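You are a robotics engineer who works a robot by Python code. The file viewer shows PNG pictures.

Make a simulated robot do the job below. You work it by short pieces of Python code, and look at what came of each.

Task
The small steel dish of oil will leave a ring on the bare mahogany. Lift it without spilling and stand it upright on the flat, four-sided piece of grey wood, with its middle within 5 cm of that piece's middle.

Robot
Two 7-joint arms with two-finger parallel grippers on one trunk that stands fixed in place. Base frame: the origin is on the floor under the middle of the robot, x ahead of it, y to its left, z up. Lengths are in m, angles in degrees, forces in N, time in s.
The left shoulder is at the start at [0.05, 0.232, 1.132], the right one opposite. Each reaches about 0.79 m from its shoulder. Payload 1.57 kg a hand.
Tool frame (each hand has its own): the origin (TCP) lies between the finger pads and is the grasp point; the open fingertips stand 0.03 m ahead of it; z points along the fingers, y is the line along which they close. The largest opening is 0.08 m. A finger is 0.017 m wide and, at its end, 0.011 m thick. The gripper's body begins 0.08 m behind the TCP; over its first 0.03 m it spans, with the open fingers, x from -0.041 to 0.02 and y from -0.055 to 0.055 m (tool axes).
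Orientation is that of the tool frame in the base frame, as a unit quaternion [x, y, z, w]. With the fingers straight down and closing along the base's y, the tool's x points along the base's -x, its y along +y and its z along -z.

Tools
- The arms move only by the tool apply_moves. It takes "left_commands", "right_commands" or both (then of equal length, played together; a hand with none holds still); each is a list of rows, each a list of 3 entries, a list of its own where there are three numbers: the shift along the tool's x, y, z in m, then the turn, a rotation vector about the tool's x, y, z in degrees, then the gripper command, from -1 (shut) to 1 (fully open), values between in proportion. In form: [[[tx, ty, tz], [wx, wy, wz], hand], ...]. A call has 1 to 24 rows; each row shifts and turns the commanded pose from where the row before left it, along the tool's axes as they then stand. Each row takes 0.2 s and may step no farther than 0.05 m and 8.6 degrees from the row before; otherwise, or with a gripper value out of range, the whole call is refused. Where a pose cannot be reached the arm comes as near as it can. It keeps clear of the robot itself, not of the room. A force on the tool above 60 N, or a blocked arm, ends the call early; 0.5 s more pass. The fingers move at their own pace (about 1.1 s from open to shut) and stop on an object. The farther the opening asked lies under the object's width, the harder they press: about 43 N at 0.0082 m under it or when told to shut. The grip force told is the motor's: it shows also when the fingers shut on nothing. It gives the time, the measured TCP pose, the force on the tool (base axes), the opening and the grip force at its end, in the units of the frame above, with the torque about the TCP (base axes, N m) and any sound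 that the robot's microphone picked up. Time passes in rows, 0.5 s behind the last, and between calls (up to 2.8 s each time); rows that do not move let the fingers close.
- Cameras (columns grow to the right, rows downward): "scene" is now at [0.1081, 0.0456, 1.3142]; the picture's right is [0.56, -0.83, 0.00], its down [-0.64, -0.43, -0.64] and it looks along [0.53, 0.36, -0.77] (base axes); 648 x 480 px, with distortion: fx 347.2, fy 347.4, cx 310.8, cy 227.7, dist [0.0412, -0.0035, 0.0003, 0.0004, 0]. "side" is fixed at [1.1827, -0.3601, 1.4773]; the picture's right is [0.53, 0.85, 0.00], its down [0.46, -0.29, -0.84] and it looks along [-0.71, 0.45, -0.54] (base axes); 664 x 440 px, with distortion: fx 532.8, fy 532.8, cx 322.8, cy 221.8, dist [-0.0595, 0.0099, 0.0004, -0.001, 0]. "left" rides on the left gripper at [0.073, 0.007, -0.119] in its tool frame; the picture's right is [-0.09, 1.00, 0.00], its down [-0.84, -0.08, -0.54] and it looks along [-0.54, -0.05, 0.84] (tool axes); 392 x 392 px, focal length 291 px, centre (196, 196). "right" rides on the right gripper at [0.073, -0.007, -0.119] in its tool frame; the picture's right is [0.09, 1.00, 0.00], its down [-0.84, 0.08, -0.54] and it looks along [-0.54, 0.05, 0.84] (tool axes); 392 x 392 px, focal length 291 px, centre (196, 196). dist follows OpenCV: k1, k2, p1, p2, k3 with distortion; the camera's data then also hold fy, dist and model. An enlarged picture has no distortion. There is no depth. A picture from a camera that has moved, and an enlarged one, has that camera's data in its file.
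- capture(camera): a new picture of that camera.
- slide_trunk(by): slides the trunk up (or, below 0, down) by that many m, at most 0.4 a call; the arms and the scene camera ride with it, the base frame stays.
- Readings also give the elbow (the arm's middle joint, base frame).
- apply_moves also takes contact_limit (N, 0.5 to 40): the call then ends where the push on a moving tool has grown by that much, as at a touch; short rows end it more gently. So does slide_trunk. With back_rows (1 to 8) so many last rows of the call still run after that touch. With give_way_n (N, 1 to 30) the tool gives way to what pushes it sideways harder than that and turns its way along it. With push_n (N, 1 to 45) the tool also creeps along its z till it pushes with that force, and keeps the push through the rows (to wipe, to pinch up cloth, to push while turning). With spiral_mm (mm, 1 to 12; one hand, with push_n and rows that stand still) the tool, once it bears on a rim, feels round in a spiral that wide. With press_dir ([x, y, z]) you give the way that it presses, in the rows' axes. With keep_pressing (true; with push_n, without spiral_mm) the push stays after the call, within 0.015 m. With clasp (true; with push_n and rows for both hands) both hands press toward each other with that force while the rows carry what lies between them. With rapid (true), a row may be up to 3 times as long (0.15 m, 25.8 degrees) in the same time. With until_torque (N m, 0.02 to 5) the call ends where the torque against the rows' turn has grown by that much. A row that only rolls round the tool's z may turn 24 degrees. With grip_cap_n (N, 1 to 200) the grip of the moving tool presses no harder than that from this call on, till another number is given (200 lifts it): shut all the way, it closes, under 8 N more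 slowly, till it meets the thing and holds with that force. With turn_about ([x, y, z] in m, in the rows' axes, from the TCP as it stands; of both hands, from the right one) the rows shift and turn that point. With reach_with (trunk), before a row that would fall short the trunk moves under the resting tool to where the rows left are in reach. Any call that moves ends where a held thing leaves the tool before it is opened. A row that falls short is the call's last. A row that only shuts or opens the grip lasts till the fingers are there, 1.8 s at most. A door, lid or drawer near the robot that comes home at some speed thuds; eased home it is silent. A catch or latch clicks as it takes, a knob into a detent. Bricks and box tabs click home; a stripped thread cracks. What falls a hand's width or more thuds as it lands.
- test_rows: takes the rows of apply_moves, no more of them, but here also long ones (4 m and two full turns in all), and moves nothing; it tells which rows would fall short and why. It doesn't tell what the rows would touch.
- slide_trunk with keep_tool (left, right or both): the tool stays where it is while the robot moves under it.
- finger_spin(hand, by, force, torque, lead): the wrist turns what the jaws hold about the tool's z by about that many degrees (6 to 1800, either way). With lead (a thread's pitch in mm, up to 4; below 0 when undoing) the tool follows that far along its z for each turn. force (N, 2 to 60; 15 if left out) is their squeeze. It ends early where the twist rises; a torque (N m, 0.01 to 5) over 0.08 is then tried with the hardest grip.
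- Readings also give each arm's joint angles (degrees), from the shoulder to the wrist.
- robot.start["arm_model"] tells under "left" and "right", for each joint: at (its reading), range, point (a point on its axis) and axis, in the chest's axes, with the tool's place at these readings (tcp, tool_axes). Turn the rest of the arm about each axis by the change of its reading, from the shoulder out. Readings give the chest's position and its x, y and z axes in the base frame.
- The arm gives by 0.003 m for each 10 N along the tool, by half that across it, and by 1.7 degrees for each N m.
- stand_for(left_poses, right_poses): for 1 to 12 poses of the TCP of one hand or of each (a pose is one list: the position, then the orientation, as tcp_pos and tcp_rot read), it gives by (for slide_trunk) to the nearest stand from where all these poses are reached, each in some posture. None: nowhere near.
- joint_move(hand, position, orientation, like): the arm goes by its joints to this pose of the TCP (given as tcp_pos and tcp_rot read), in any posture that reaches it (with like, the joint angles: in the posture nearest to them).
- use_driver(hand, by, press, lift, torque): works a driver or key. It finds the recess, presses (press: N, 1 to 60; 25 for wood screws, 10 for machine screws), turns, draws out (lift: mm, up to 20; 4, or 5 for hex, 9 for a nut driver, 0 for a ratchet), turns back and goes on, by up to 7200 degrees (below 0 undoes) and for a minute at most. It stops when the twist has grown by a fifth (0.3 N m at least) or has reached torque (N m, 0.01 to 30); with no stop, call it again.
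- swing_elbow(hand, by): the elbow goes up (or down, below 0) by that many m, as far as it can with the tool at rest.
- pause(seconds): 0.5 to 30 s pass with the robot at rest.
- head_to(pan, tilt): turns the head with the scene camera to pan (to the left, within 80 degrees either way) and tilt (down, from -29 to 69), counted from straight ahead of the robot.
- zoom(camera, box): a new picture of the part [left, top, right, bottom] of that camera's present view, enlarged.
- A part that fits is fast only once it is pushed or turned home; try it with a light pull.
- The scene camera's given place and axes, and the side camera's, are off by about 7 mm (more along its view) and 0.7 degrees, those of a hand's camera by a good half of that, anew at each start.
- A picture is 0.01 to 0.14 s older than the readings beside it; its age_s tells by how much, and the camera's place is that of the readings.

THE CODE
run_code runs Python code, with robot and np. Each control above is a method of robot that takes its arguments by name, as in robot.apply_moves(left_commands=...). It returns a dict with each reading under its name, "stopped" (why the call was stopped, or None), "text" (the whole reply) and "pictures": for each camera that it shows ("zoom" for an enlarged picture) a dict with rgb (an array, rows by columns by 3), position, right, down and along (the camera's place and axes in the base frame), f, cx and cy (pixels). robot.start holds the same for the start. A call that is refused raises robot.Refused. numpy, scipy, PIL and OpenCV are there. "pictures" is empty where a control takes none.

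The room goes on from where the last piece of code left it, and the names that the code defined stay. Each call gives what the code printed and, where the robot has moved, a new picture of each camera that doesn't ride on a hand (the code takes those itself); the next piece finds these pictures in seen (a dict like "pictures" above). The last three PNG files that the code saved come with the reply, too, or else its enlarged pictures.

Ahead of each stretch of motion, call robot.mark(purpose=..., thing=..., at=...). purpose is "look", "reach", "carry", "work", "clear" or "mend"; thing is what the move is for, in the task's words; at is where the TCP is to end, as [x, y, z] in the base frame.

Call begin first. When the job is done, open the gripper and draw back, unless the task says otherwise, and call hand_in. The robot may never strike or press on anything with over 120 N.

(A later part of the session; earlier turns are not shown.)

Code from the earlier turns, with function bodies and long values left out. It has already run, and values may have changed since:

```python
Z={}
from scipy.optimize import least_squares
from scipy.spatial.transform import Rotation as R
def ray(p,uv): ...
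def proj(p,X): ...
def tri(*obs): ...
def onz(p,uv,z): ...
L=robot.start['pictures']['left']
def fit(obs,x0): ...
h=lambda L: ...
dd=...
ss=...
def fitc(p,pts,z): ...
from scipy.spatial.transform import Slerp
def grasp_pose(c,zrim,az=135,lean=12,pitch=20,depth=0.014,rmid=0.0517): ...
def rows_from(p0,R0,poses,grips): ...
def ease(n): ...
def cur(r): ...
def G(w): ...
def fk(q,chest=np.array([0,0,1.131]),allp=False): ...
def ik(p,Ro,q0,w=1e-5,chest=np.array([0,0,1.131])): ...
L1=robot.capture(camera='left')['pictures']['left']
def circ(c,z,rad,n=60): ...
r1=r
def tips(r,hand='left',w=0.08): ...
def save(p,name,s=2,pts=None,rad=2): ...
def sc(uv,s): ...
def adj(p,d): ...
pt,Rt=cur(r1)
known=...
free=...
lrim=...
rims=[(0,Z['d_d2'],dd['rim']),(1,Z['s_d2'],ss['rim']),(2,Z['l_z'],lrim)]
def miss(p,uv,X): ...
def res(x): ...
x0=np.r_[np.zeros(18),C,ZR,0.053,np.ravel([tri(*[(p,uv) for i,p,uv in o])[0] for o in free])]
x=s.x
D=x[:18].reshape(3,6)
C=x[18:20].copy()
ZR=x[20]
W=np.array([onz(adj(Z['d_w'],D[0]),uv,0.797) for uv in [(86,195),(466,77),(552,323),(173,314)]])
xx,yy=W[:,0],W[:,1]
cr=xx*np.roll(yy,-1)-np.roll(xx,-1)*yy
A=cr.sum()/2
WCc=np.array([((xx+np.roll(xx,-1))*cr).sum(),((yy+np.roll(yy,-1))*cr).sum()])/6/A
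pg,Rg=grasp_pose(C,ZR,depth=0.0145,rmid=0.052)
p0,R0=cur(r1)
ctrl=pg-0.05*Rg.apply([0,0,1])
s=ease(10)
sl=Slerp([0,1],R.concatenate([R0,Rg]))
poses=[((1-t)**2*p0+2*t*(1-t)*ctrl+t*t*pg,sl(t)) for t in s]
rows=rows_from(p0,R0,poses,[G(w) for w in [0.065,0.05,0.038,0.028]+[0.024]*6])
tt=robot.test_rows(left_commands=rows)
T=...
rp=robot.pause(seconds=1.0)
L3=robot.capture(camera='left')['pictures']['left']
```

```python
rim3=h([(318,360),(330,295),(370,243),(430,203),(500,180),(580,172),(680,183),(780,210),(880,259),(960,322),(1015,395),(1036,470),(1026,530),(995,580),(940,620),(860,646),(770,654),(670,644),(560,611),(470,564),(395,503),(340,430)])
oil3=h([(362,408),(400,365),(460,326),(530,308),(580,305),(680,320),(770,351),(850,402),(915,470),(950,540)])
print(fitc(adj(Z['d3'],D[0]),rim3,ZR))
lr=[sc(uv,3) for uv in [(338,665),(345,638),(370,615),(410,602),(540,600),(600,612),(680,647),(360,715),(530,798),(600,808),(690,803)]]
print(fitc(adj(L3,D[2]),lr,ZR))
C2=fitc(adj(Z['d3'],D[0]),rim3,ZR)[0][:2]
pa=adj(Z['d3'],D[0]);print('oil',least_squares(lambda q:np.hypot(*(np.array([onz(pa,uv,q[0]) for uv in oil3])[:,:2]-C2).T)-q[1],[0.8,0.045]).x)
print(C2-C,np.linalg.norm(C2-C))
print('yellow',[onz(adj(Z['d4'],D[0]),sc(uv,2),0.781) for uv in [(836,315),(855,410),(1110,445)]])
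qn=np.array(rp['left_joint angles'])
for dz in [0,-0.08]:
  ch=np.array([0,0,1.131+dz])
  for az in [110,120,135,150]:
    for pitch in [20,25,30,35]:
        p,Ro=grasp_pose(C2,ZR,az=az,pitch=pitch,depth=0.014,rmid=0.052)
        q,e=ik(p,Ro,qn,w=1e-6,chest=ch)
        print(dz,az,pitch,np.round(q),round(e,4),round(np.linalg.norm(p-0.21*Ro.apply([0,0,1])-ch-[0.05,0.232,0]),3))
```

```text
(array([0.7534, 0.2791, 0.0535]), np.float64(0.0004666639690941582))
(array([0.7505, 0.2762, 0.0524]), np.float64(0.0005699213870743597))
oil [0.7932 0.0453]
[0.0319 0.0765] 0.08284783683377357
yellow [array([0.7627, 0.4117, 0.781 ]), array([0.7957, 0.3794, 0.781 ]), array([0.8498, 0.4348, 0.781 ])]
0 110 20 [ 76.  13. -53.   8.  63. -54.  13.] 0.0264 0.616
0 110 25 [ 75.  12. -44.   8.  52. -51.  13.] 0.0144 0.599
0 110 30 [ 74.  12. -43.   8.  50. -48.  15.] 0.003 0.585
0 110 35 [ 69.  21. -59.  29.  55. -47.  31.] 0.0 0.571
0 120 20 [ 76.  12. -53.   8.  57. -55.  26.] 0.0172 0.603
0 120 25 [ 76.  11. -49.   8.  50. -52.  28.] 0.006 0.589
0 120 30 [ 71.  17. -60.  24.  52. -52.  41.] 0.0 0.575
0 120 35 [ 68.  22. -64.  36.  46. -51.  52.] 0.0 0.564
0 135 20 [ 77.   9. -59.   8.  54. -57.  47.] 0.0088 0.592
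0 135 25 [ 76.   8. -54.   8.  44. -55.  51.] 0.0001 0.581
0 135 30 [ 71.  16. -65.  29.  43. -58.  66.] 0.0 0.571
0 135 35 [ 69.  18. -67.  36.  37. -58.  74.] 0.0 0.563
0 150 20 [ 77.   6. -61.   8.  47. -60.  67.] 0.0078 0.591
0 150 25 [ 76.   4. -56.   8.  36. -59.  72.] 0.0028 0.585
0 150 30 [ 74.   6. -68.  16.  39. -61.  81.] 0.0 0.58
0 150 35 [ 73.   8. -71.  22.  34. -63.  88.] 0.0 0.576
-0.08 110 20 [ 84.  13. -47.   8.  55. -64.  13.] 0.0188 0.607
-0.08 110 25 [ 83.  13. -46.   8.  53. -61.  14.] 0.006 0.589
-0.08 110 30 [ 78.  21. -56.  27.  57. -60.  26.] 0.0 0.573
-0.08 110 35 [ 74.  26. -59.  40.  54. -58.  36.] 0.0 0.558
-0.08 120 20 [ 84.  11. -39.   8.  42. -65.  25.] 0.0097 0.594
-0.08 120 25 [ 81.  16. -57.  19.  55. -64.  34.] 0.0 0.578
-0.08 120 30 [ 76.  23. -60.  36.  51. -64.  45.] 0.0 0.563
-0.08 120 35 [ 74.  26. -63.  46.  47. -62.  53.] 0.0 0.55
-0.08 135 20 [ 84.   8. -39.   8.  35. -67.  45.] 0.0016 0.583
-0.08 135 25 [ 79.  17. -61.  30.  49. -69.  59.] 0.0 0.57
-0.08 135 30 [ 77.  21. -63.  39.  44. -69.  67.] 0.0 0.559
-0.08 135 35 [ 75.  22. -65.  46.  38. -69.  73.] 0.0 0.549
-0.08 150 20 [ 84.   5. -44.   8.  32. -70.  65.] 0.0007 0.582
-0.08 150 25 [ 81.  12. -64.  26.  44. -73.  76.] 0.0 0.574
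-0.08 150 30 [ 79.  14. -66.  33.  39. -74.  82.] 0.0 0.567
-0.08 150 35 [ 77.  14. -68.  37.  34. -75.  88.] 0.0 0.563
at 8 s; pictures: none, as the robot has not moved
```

```python
def grasp_pose(c,zrim,az=130,lean=12,pitch=33,depth=0.013,rmid=0.052):
    a,l,p=np.radians([az,lean,pitch])
    out=np.array([np.cos(a),np.sin(a),0]);tan=np.array([-np.sin(a),np.cos(a),0]);up=np.array([0,0,1.])
    g=np.cos(l)*up+np.sin(l)*out
    y=np.cos(l)*out-np.sin(l)*up
    z=-(np.cos(p)*g+np.sin(p)*tan);x=np.cross(y,z)
    rim=np.array([c[0],c[1],zrim])+rmid*out
    tip=rim-depth/np.cos(l)*g-tan*np.tan(p)*(depth+0.0085*np.sin(p))/2
    return tip-0.03*z,R.from_matrix(np.c_[x,y,z]),g,tan
C2=np.array([0.753,0.2787])
pg,Rg,gdir,tdir=grasp_pose(C2,ZR)
adir=gdir+0.25*tdir;adir/=np.linalg.norm(adir)
phov=pg+0.032*adir
p0,R0=cur(rp)
c1=p0+np.array([-0.008,0,0.04]);c2=phov+0.022*adir+[-0.005,-0.015,0]
s=ease(9);sl=Slerp([0,1],R.concatenate([R0,Rg]))
poses=[((1-t)**3*p0+3*t*(1-t)**2*c1+3*t*t*(1-t)*c2+t**3*phov,sl(t)) for t in s]
def clear(p,Ro,w,c):
    pts=np.array([[xx,sy*(w/2+yy),zz] for xx in np.linspace(-.0085,.0085,5) for sy in(-1,1) for yy in(0,.0055,.011) for zz in np.linspace(-0.02,0.03,26)])
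    P=p+Ro.apply(pts);rr=np.hypot(*(P[:,:2]-c).T);a=np.array([0.0465,0.783]);b=np.array([0.0523,ZR]);Q=np.c_[rr,P[:,2]]
    t=np.clip((Q-a)@(b-a)/((b-a)@(b-a)),0,1);return np.linalg.norm(Q-a-t[:,None]*(b-a),axis=1).min()-0.0013,P[:,2].min()
print([np.round(clear(p,Ro,0.03,C2),4).tolist() for p,Ro in poses+[(pg+k*adir,Rg) for k in (0.024,0.016,0.008,0)]])
rows=rows_from(p0,R0,poses,[G(0.0246)]*3+[G(0.03)]*6)
WC=np.array([0.512,0.553]);pp=pg+np.r_[WC-C2,0.017]
more=[(pg,Rg),(pg+[0,0,0.05],Rg),(pp+[0,0,0.03],Rg),(pp,Rg)]
tt=robot.test_rows(left_commands=rows_from(p0,R0,poses+more,[0]*13));print(tt['text'])
if 'every row is in reach' in tt['text']:
    robot.mark(purpose='mend',thing='small steel dish of oil',at=pg.tolist())
    r3=robot.apply_moves(left_commands=rows);print(phov,r3['text'][:420])
    T=tips(r3,w=r3['left_gripper_width'])
    L4=robot.capture(camera='left')['pictures']['left']
    save(adj(L4,D[2]),'c.png',3,[((255,0,0),circ(C2,ZR,0.0535)),((0,0,255),T)])
    z=robot.zoom(camera='side',box=[435,262,555,355])['pictures']['zoom'];save(adj(z,D[0]),'a.png',2,[((255,0,0),circ(C2,ZR,0.0535)),((0,0,255),T)])
```

```text
[[0.0107, 0.7974], [0.0114, 0.8066], [0.0179, 0.818], [0.0224, 0.8276], [0.0248, 0.8324], [0.0239, 0.832], [0.0217, 0.8282], [0.0196, 0.8241], [0.0182, 0.8223], [0.0143, 0.8147], [0.0133, 0.8071], [0.0125, 0.7996], [0.0117, 0.792]]
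every row is in reach
[0.6998 0.3136 0.8569] time: 10.2
left_tcp_pos: [0.6995, 0.3127, 0.8532]
left_tcp_rot: [-0.354, 0.886, 0.0, 0.298]
left_wrist_force: [0.3, -0.5, -0.2]
left_wrist_torque: [0.01, -0.05, -0.02]
left_gripper_width: 0.0306
left_finger_force: 0.0
left_joint angles: [69.3, 24.2, -64.6, 45.4, 41.3, -62.1, 67.5]
left_elbow: [0.3115, 0.3365, 1.046]
right_tcp_pos: [0.493, -0.345, 1.0153]
right_tcp_rot: [0.001, 1.0, -0.001, 0.0]
right_wrist_force: [0.
at 10 s; pictures: scene, side, c.png, a.png
```

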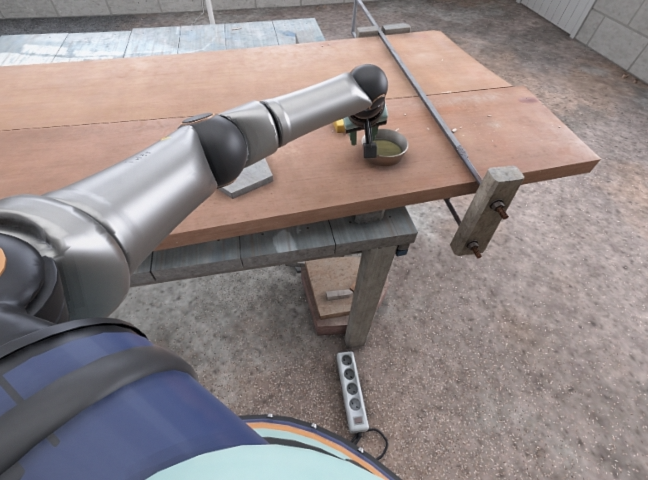

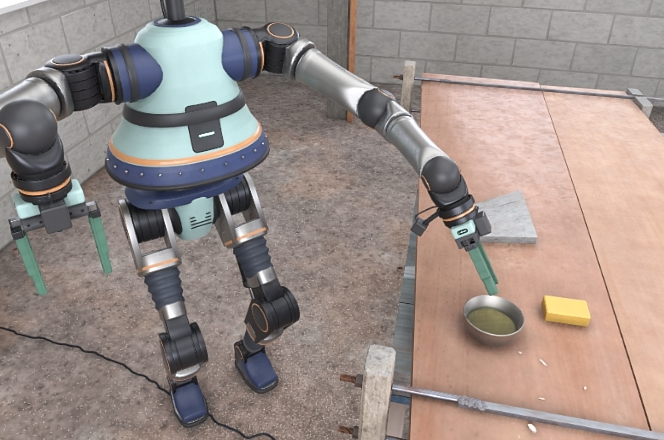

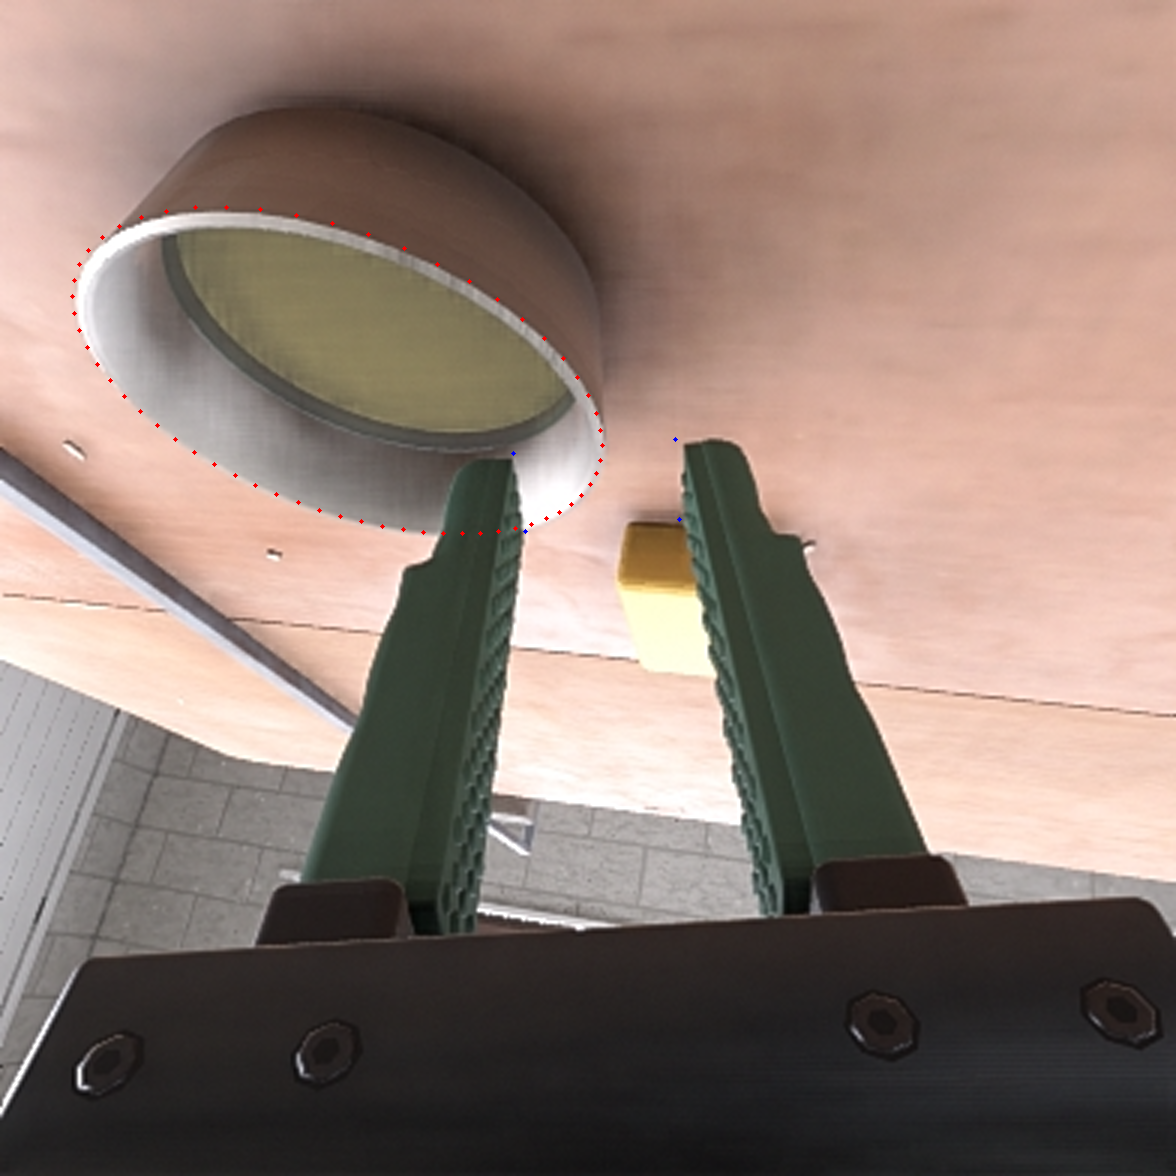

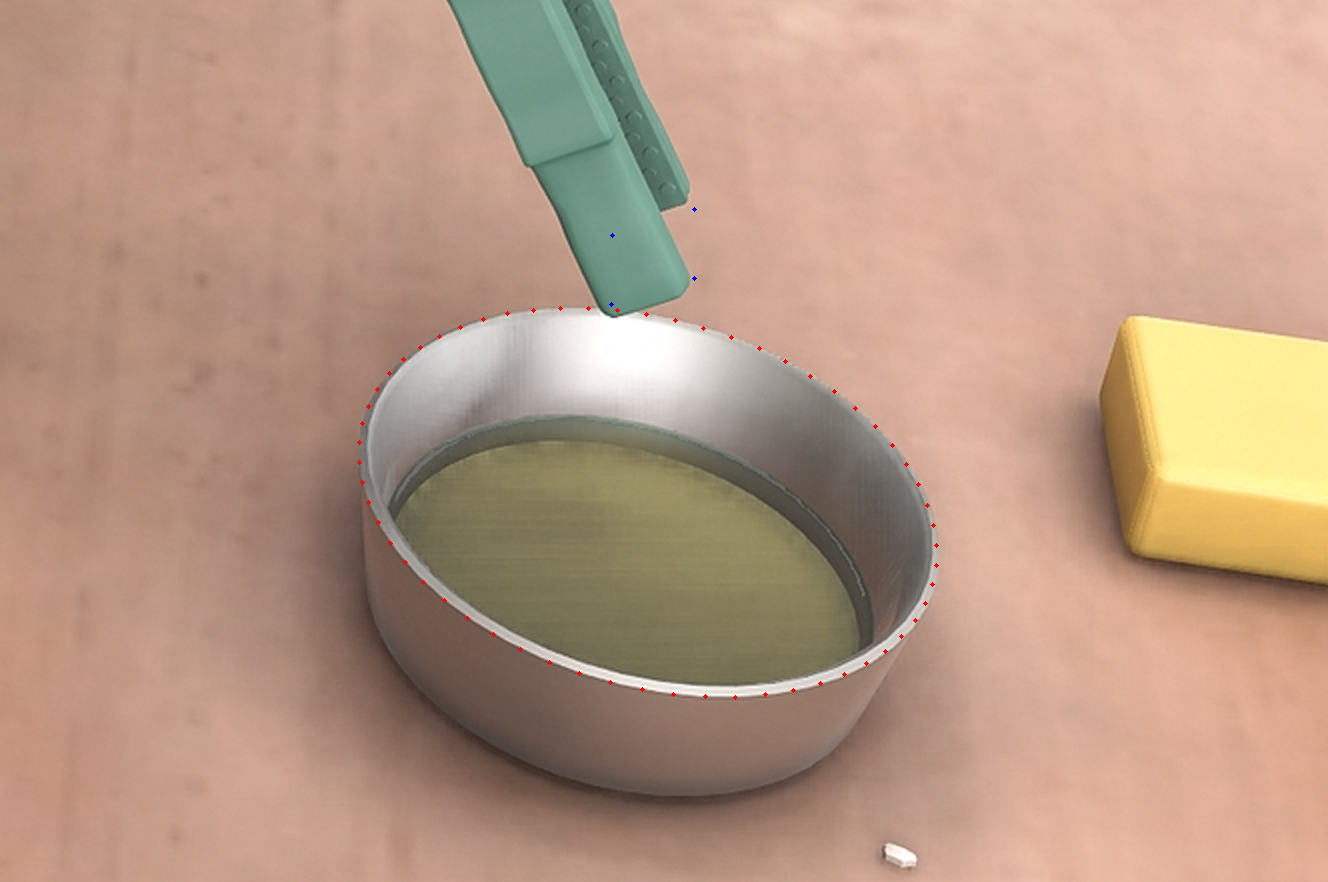

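```python
rc=robot.capture(camera='left');print(rc['text'][:400]);L5=rc['pictures']['left']
# camera-in-tool from the start readings
p_s,R_s=cur(robot.start);Bs=np.c_[L['right'],L['down'],L['along']]
tc=R_s.inv().apply(L['position']-p_s);Bc=R_s.inv().as_matrix()@Bs
def tcp_from(Lp):
    Ro=R.from_matrix(np.c_[Lp['right'],Lp['down'],Lp['along']]@Bc.T);return Lp['position']-Ro.apply(tc),Ro
for Lp in (L3,L4,L5):
    p,Ro=tcp_from(Lp);print(p,(Ro*Rg.inv()).as_rotvec(degrees=True))
print(phov,pg)
```

```text
taken
[0.6786 0.2352 0.8287] [-8.6093  9.2874  2.0459]
[0.698  0.3114 0.8557] [-0.4973  0.0839 -0.1899]
[0.698  0.3114 0.8557] [-0.4973  0.0839 -0.1899]
[0.6998 0.3136 0.8569] [0.7099 0.3136 0.8265]
at 10 s; pictures: none, as the robot has not moved
```

```python
pc=np.array([0.6983,0.3125,0.8558]);Rc=Rg
s=ease(5);poses=[(pc+t*(pg-pc),Rg) for t in s]+[(pg,Rg)]
robot.mark(purpose='reach',thing='small steel dish of oil',at=pg.tolist())
r4=robot.apply_moves(left_commands=rows_from(pc,Rc,poses,[G(w) for w in (0.03,0.03,0.026,0.022,0.018,0.018)]));print(pg,r4['text'][:330])
T=tips(r4,w=r4['left_gripper_width']);print(T)
L6=robot.capture(camera='left')['pictures']['left'];print(tcp_from(L6)[0])
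save(adj(L6,D[2]),'c.png',3,[((255,0,0),circ(C2,ZR,0.0535)),((0,0,255),T)])
z=robot.zoom(camera='side',box=[435,262,555,355])['pictures']['zoom'];save(adj(z,D[0]),'a.png',2,[((255,0,0),circ(C2,ZR,0.0535)),((0,0,255),T)])
```

```text
[0.7099 0.3136 0.8265] time: 11.6
left_tcp_pos: [0.7112, 0.3136, 0.8259]
left_tcp_rot: [-0.352, 0.888, -0.001, 0.297]
left_wrist_force: [0.5, -0.4, 0.4]
left_wrist_torque: [-0.02, 0.01, 0.02]
left_gripper_width: 0.0183
left_finger_force: 0.0
left_joint angles: [69.2, 18.4, -64.1, 32.4, 41.8, -55.0, 62.4]
left_elbow: [0.3223, 0.3102, 1.0406]
right_tcp_
[[0.7376 0.3182 0.8076]
 [0.7278 0.3076 0.7986]
 [0.7262 0.332  0.8037]
 [0.7164 0.3214 0.7948]]
[0.71   0.3128 0.8265]
at 12 s; pictures: scene, side, c.png, a.png
```

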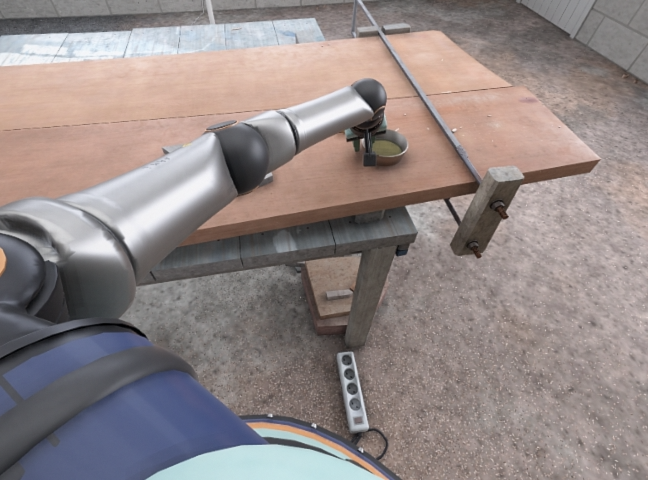

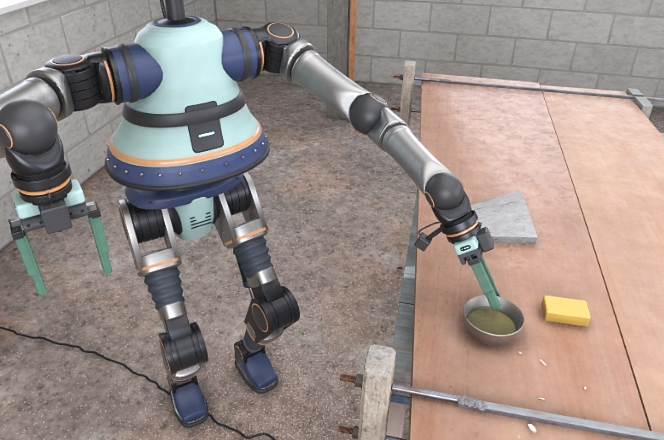

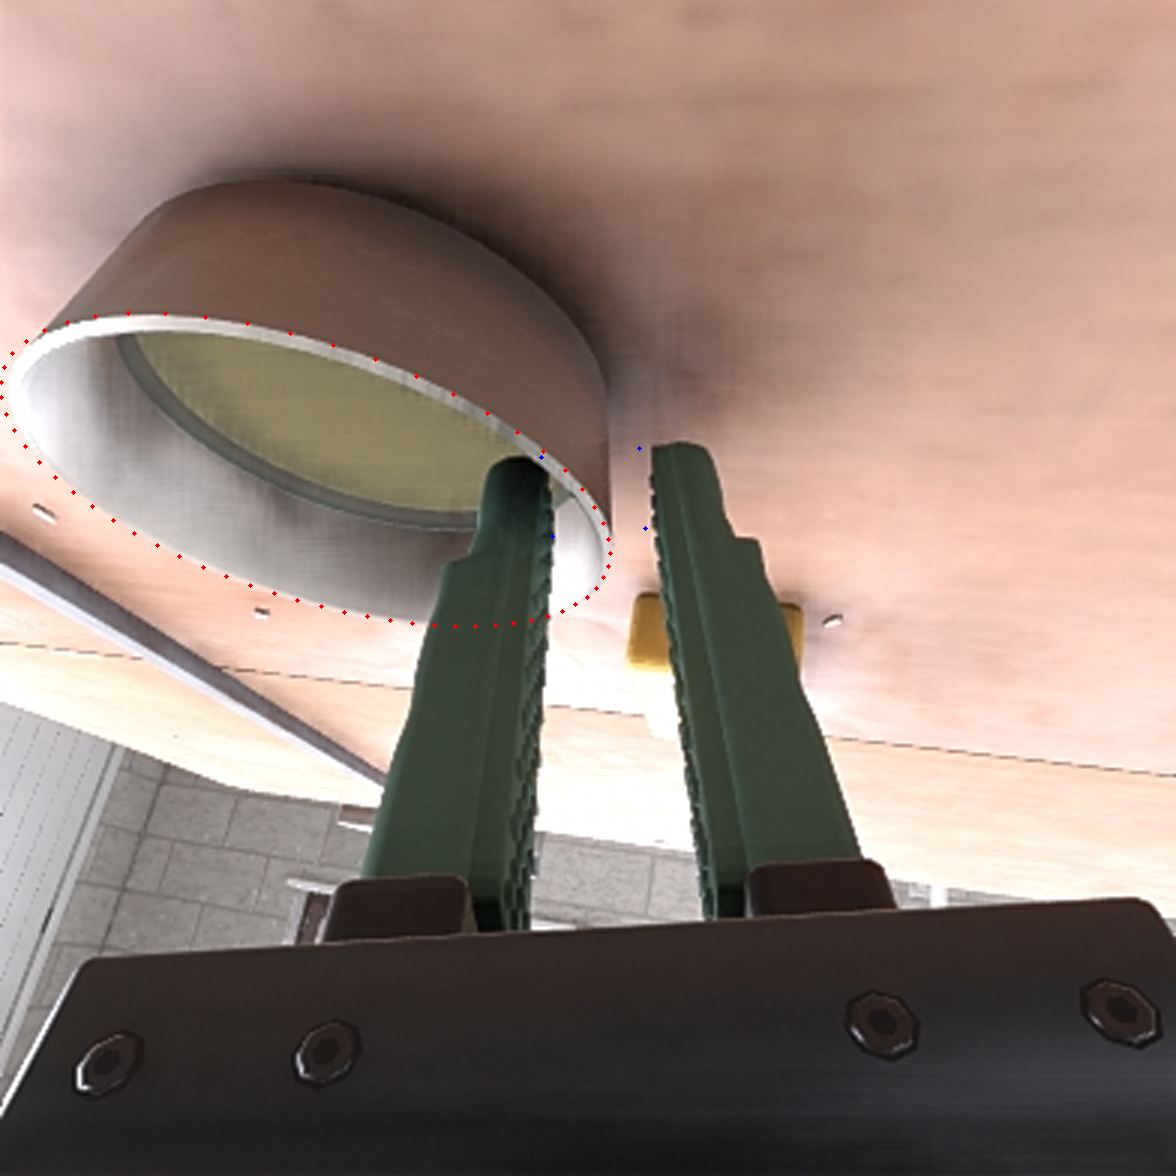

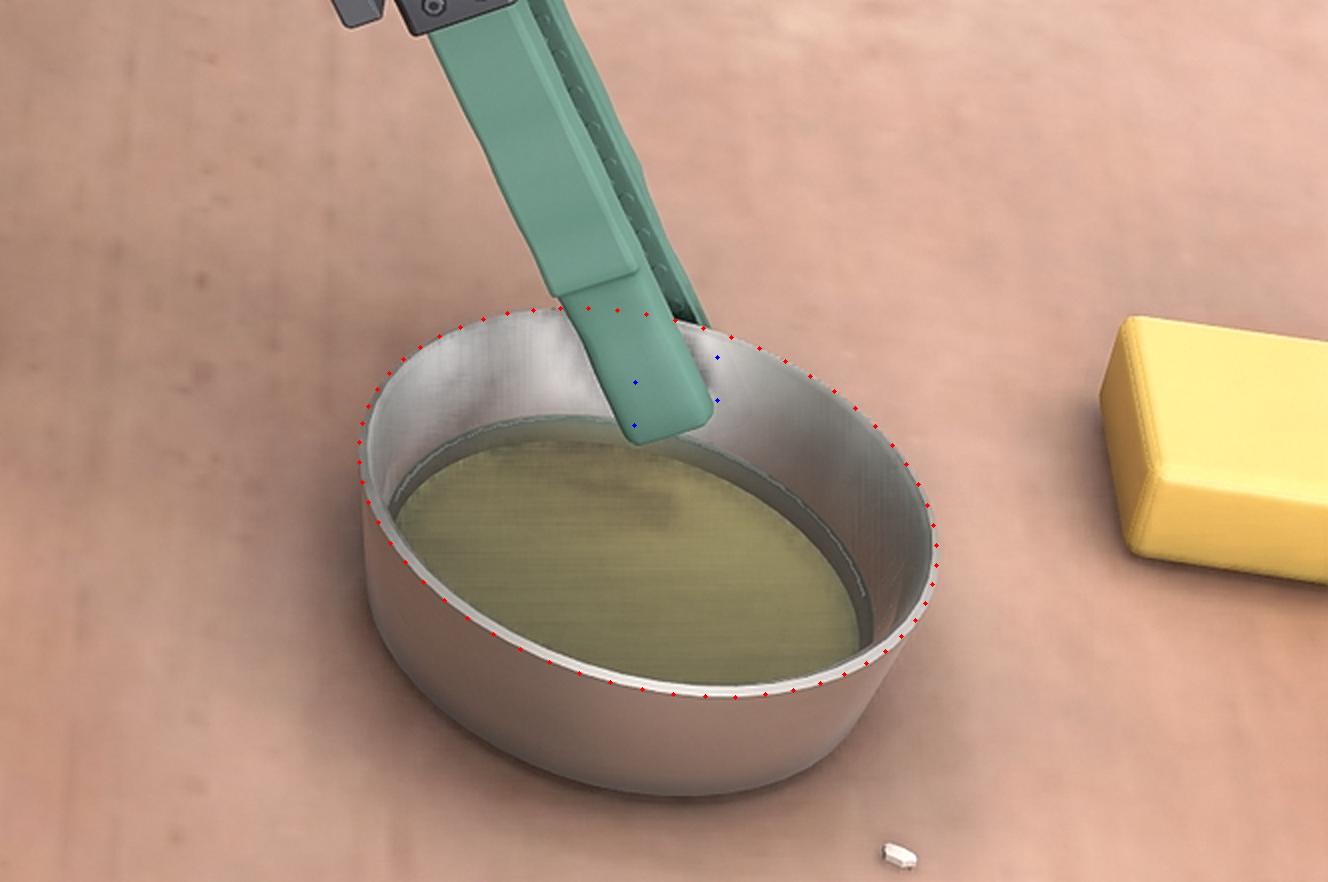

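```python
robot.mark(purpose='reach',thing='small steel dish of oil',at=pg.tolist())
z3=[0,0,0]
r5=robot.apply_moves(left_commands=[[z3,z3,G(0.008)],[z3,z3,-1],[z3,z3,-1]]);print(r5['text'][:380])
L7=robot.capture(camera='left')['pictures']['left']
save(adj(L7,D[2]),'c.png',3,[((255,0,0),circ(C2,ZR,0.0535))])
z=robot.zoom(camera='side',box=[435,262,555,355])['pictures']['zoom'];save(adj(z,D[0]),'a.png',2,[((255,0,0),circ(C2,ZR,0.0535))])
```

```text
time: 12.8
left_tcp_pos: [0.7111, 0.3139, 0.826]
left_tcp_rot: [-0.351, 0.888, -0.001, 0.297]
left_wrist_force: [0.0, 0.6, 0.0]
left_mean force: [-0.04, -0.21, -0.19]
left_wrist_torque: [0.07, 0.06, 0.0]
left_gripper_width: 0.0039
left_finger_force: 43.2
left_joint angles: [69.2, 18.4, -64.1, 32.4, 41.8, -55.0, 62.4]
left_elbow: [0.3223, 0.3102, 1.0406]
right_tcp_pos: [0.493, -
at 14 s; pictures: scene, side, c.png, a.png
```

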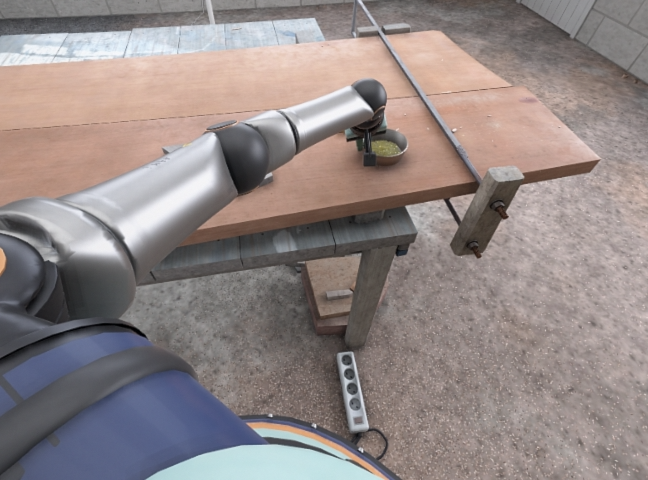

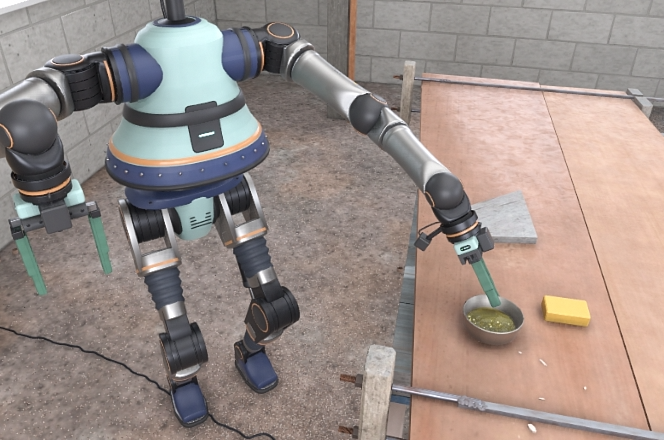

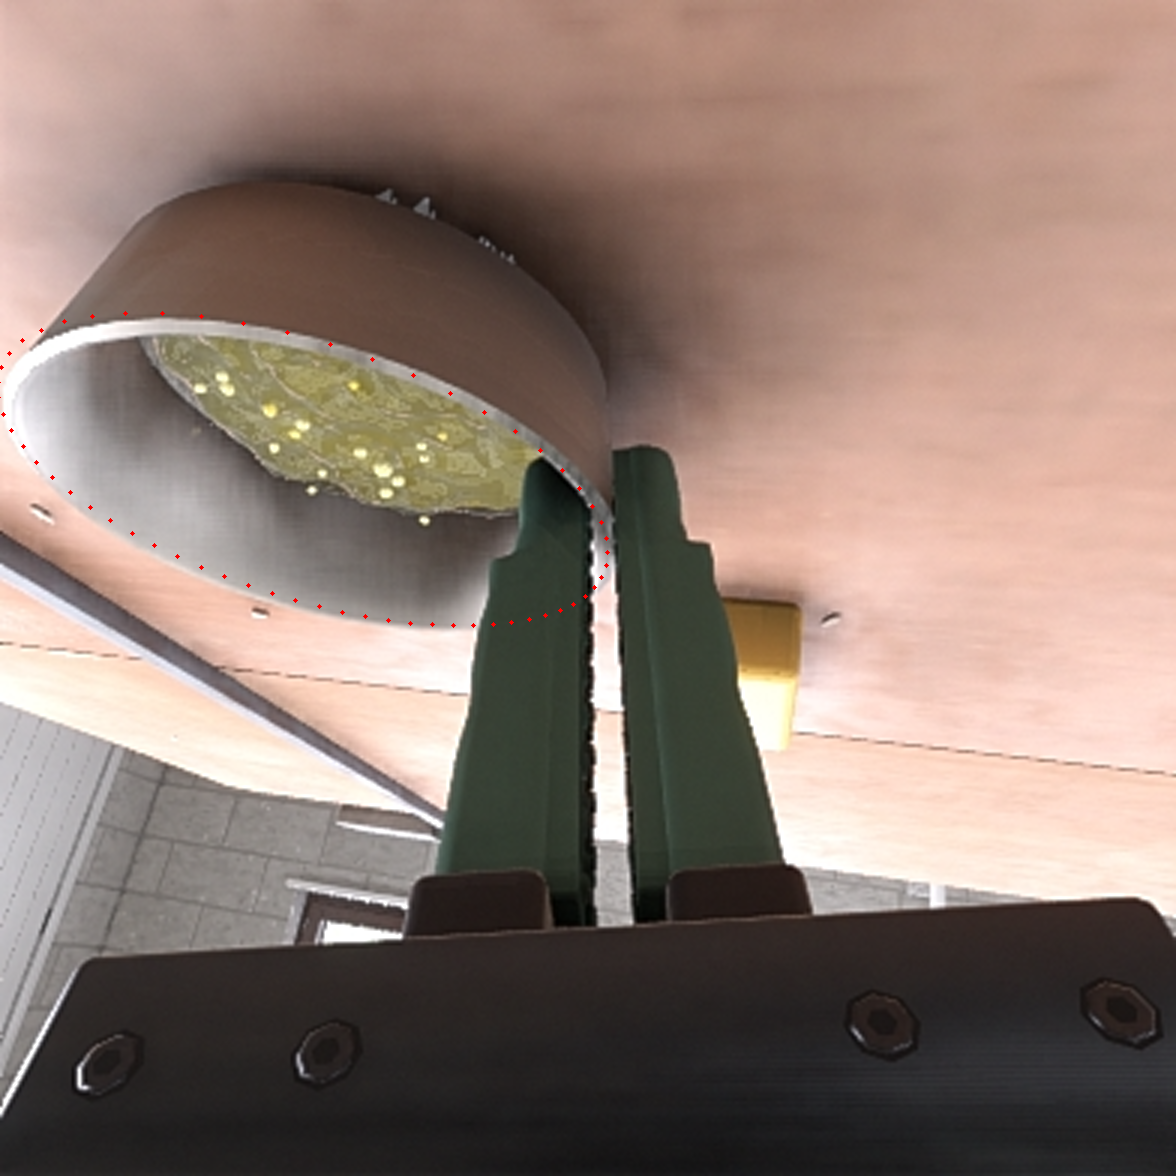

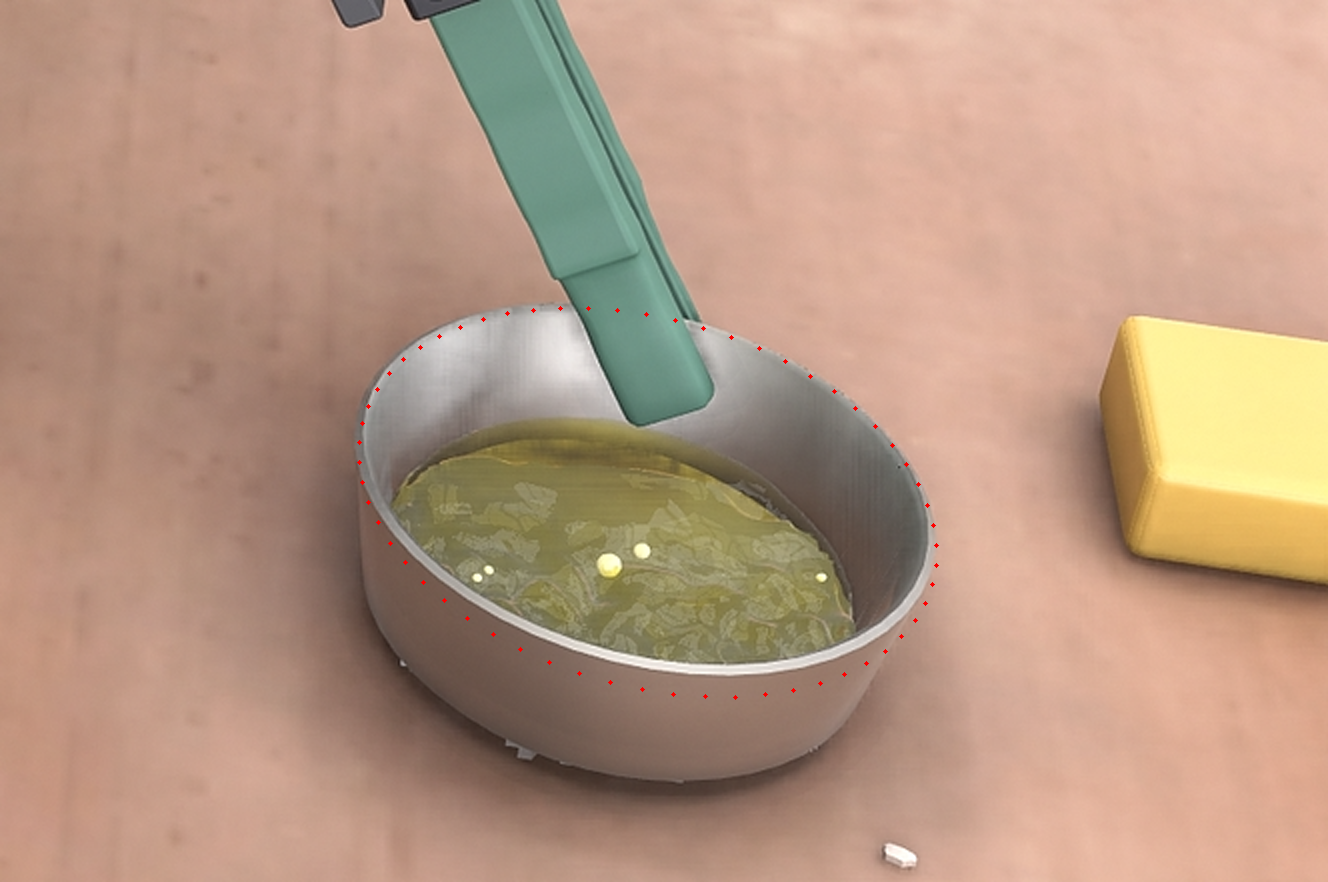

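```python
z5=z
rs=h([(357,440),(366,392),(398,350),(450,320),(510,305),(560,303),(720,331),(790,361),(860,412),(910,470),(933,540),(925,588),(895,628),(840,657),(780,671),(720,674),(650,666),(570,645),(490,606),(420,555),(375,500)])
rl=[sc(uv,3) for uv in [(2,395),(15,365),(45,341),(100,324),(170,318),(250,325),(330,344),(420,379),(500,422),(560,466),(20,452),(80,505),(150,550),(250,592),(350,618),(450,628)]]
def fit3(obs,c0):
    def res(q):
        n=np.array([q[3],q[4],1.]);n/=np.linalg.norm(n);out=[]
        for p,pts in obs:
            for uv in pts:
                o,d=ray(p,uv);X=o+d*((q[:3]-o)@n)/(d@n);out.append(np.linalg.norm(X-q[:3])-0.0535)
        return np.array(out)
    s=least_squares(res,[*c0,0,0]);return s.x,np.abs(s.fun).max()
for obs in [[(adj(z5,D[0]),rs)],[(adj(L7,D[2]),rl)],[(adj(z5,D[0]),rs),(adj(L7,D[2]),rl)]]:
    f,e=fit3(obs,[*C2,ZR]);print(f,e,np.degrees(f[3:]))
```

```text
[ 0.7524  0.2779  0.8184 -0.0173  0.0472] 0.0004410877661311166 [-0.9893  2.7055]
[ 0.7551  0.2796  0.8145 -0.0219  0.0093] 0.0007844200120743078 [-1.2535  0.535 ]
[ 0.7511  0.28    0.8162 -0.0132  0.0291] 0.001869008178350888 [-0.759   1.6683]
at 14 s; pictures: none, as the robot has not moved
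```

```python
n=np.array([-0.016,0.036,1]);n/=np.linalg.norm(n)
Rfix=R.from_rotvec(np.cross(n,[0,0,1]))
pl=pg+np.array([-0.008,0.004,0.05]);Rl=Rfix*Rg
s=ease(8);sl=Slerp([0,1],R.concatenate([Rg,Rl]))
poses=[(pg+np.array([t*t,t*t,t])*(pl-pg),sl(t)) for t in s]
robot.mark(purpose='carry',thing='small steel dish of oil',at=(pg+np.r_[WC-C2,0.017]).tolist())
r6=robot.apply_moves(left_commands=rows_from(pg,Rg,poses,[-1]*8));print(pl,r6['text'][:380])
L8=robot.capture(camera='left')['pictures']['left']
C3=C2+[-0.008,0.004]
save(adj(L8,D[2]),'c.png',3,[((255,0,0),circ(C3,ZR+0.05,0.0535))])
z6=robot.zoom(camera='side',box=[435,250,555,350])['pictures']['zoom'];save(adj(z6,D[0]),'a.png',2,[((255,0,0),circ(C3,ZR+0.05,0.0535))])
```

```text
[0.7019 0.3176 0.8765] time: 16.1
left_tcp_pos: [0.7033, 0.3175, 0.8753]
left_tcp_rot: [-0.345, 0.891, 0.02, 0.295]
left_wrist_force: [-0.5, 1.7, -1.4]
left_wrist_torque: [0.03, 0.07, 0.01]
left_gripper_width: 0.0039
left_finger_force: 43.0
left_joint angles: [71.8, 23.0, -63.7, 43.4, 40.6, -65.1, 64.2]
left_elbow: [0.3169, 0.3292, 1.0554]
right_tcp_pos: [0.4931, -0.345, 1.0152]
right_tcp_rot: [0.0,
at 16 s; pictures: scene, side, c.png, a.png
```

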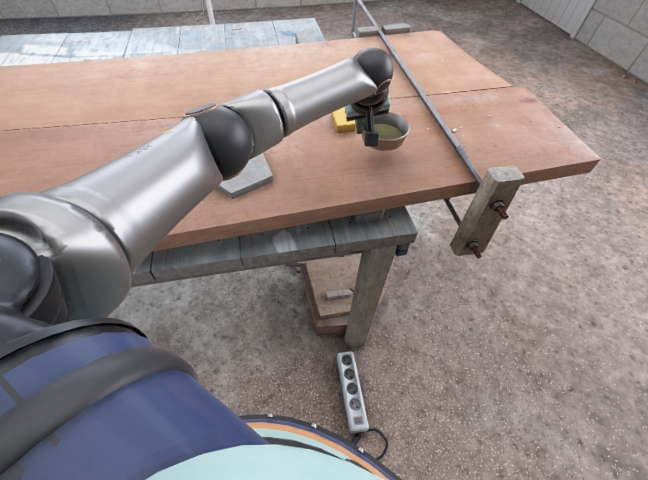

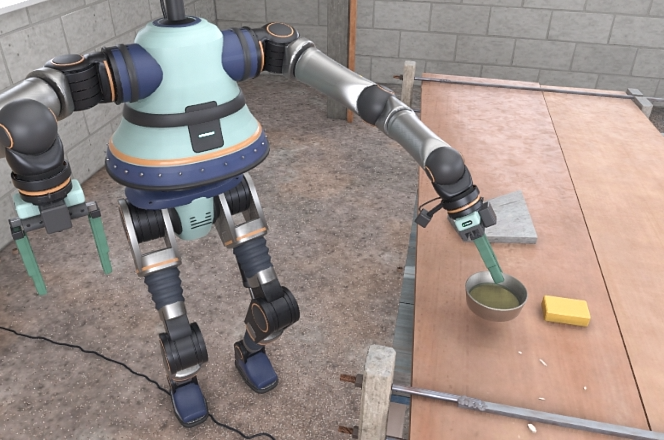

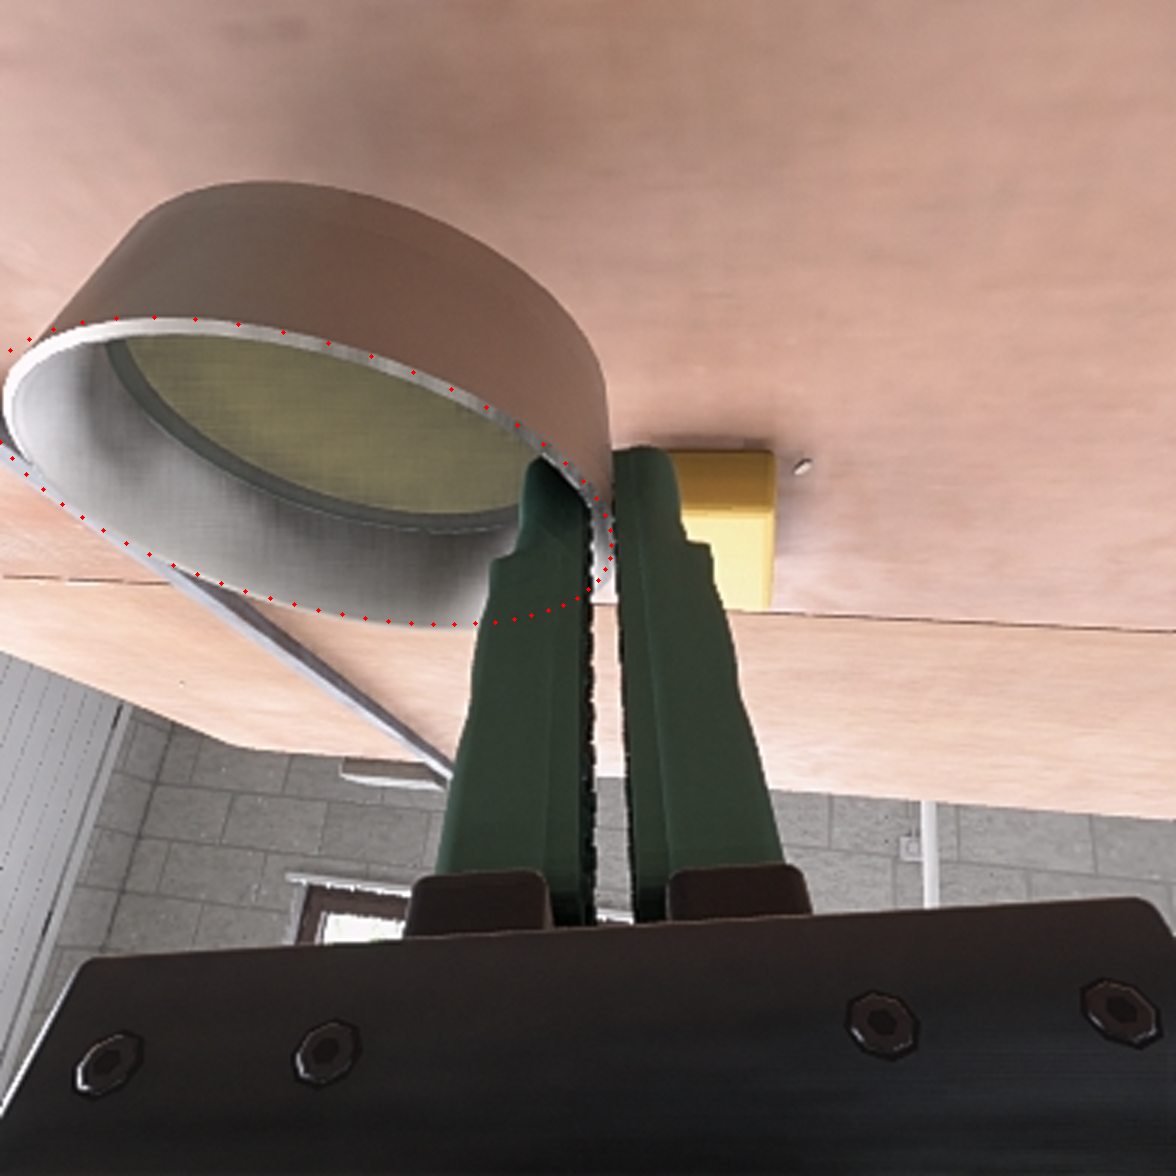

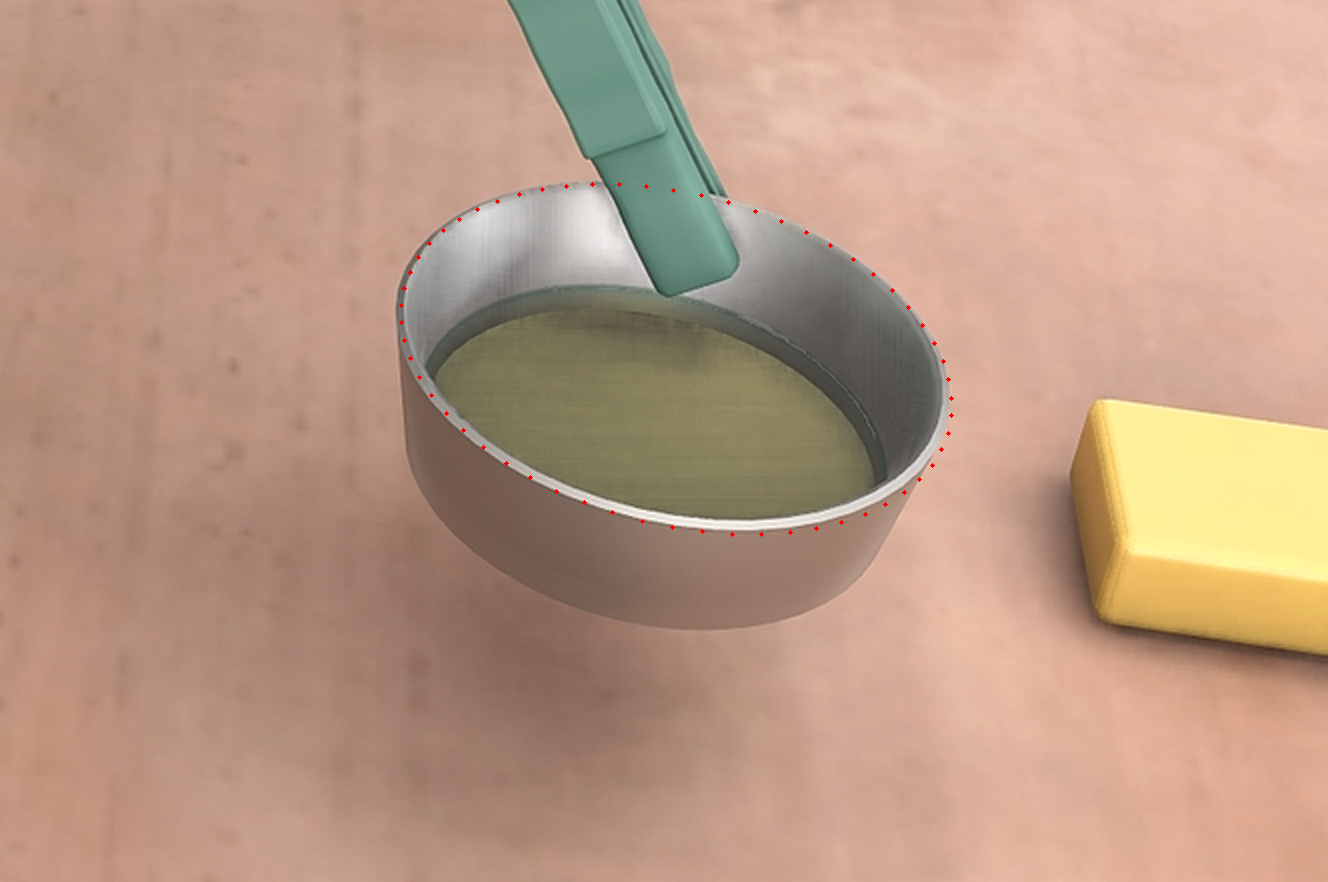

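```python
WC=np.array([0.514,0.555])
ph=np.r_[pl[:2]+WC-C3,pg[2]+0.017+0.013]
def mj(n):
    t=np.arange(1,n+1)/n;return 0.5*(10*t**3-15*t**4+6*t**5)+0.5*(0.5-0.5*np.cos(np.pi*t))
s=mj(19)
poses=[(pl+np.array([t,t,t**4])*(ph-pl),Rl) for t in s]
rows=rows_from(pl,Rl,poses,[-1]*len(s))
tt=robot.test_rows(left_commands=rows);print(tt['text'])
if 'every row is in reach' in tt['text']:
    robot.mark(purpose='carry',thing='small steel dish of oil',at=(ph-[0,0,0.013]).tolist())
    r7=robot.apply_moves(left_commands=rows);print(ph,r7['text'][:380])
    L9=robot.capture(camera='left')['pictures']['left']
    save(adj(L9,D[2]),'c.png',3,[((255,0,0),circ(WC,ZR+0.03,0.0535)),((0,0,255),W)])
    z7=robot.zoom(camera='side',box=[430,165,555,255])['pictures']['zoom'];save(adj(z7,D[0]),'a.png',2,[((255,0,0),circ(WC,ZR+0.03,0.0535)),((0,0,255),W)])
```

```text
every row is in reach
[0.4709 0.5899 0.8565] time: 20.1
left_tcp_pos: [0.4739, 0.5918, 0.8549]
left_tcp_rot: [-0.348, 0.889, 0.02, 0.296]
left_wrist_force: [0.2, 0.4, -2.2]
left_wrist_torque: [0.02, 0.05, -0.01]
left_gripper_width: 0.0039
left_finger_force: 43.3
left_joint angles: [45.8, 83.9, -61.2, 85.2, 66.3, -44.7, 54.3]
left_elbow: [0.0935, 0.5222, 1.1061]
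right_tcp_pos: [0.493, -0.3449, 1.0153]
right_tcp_rot: [0.0,
at 20 s; pictures: scene, side, c.png, a.png
```

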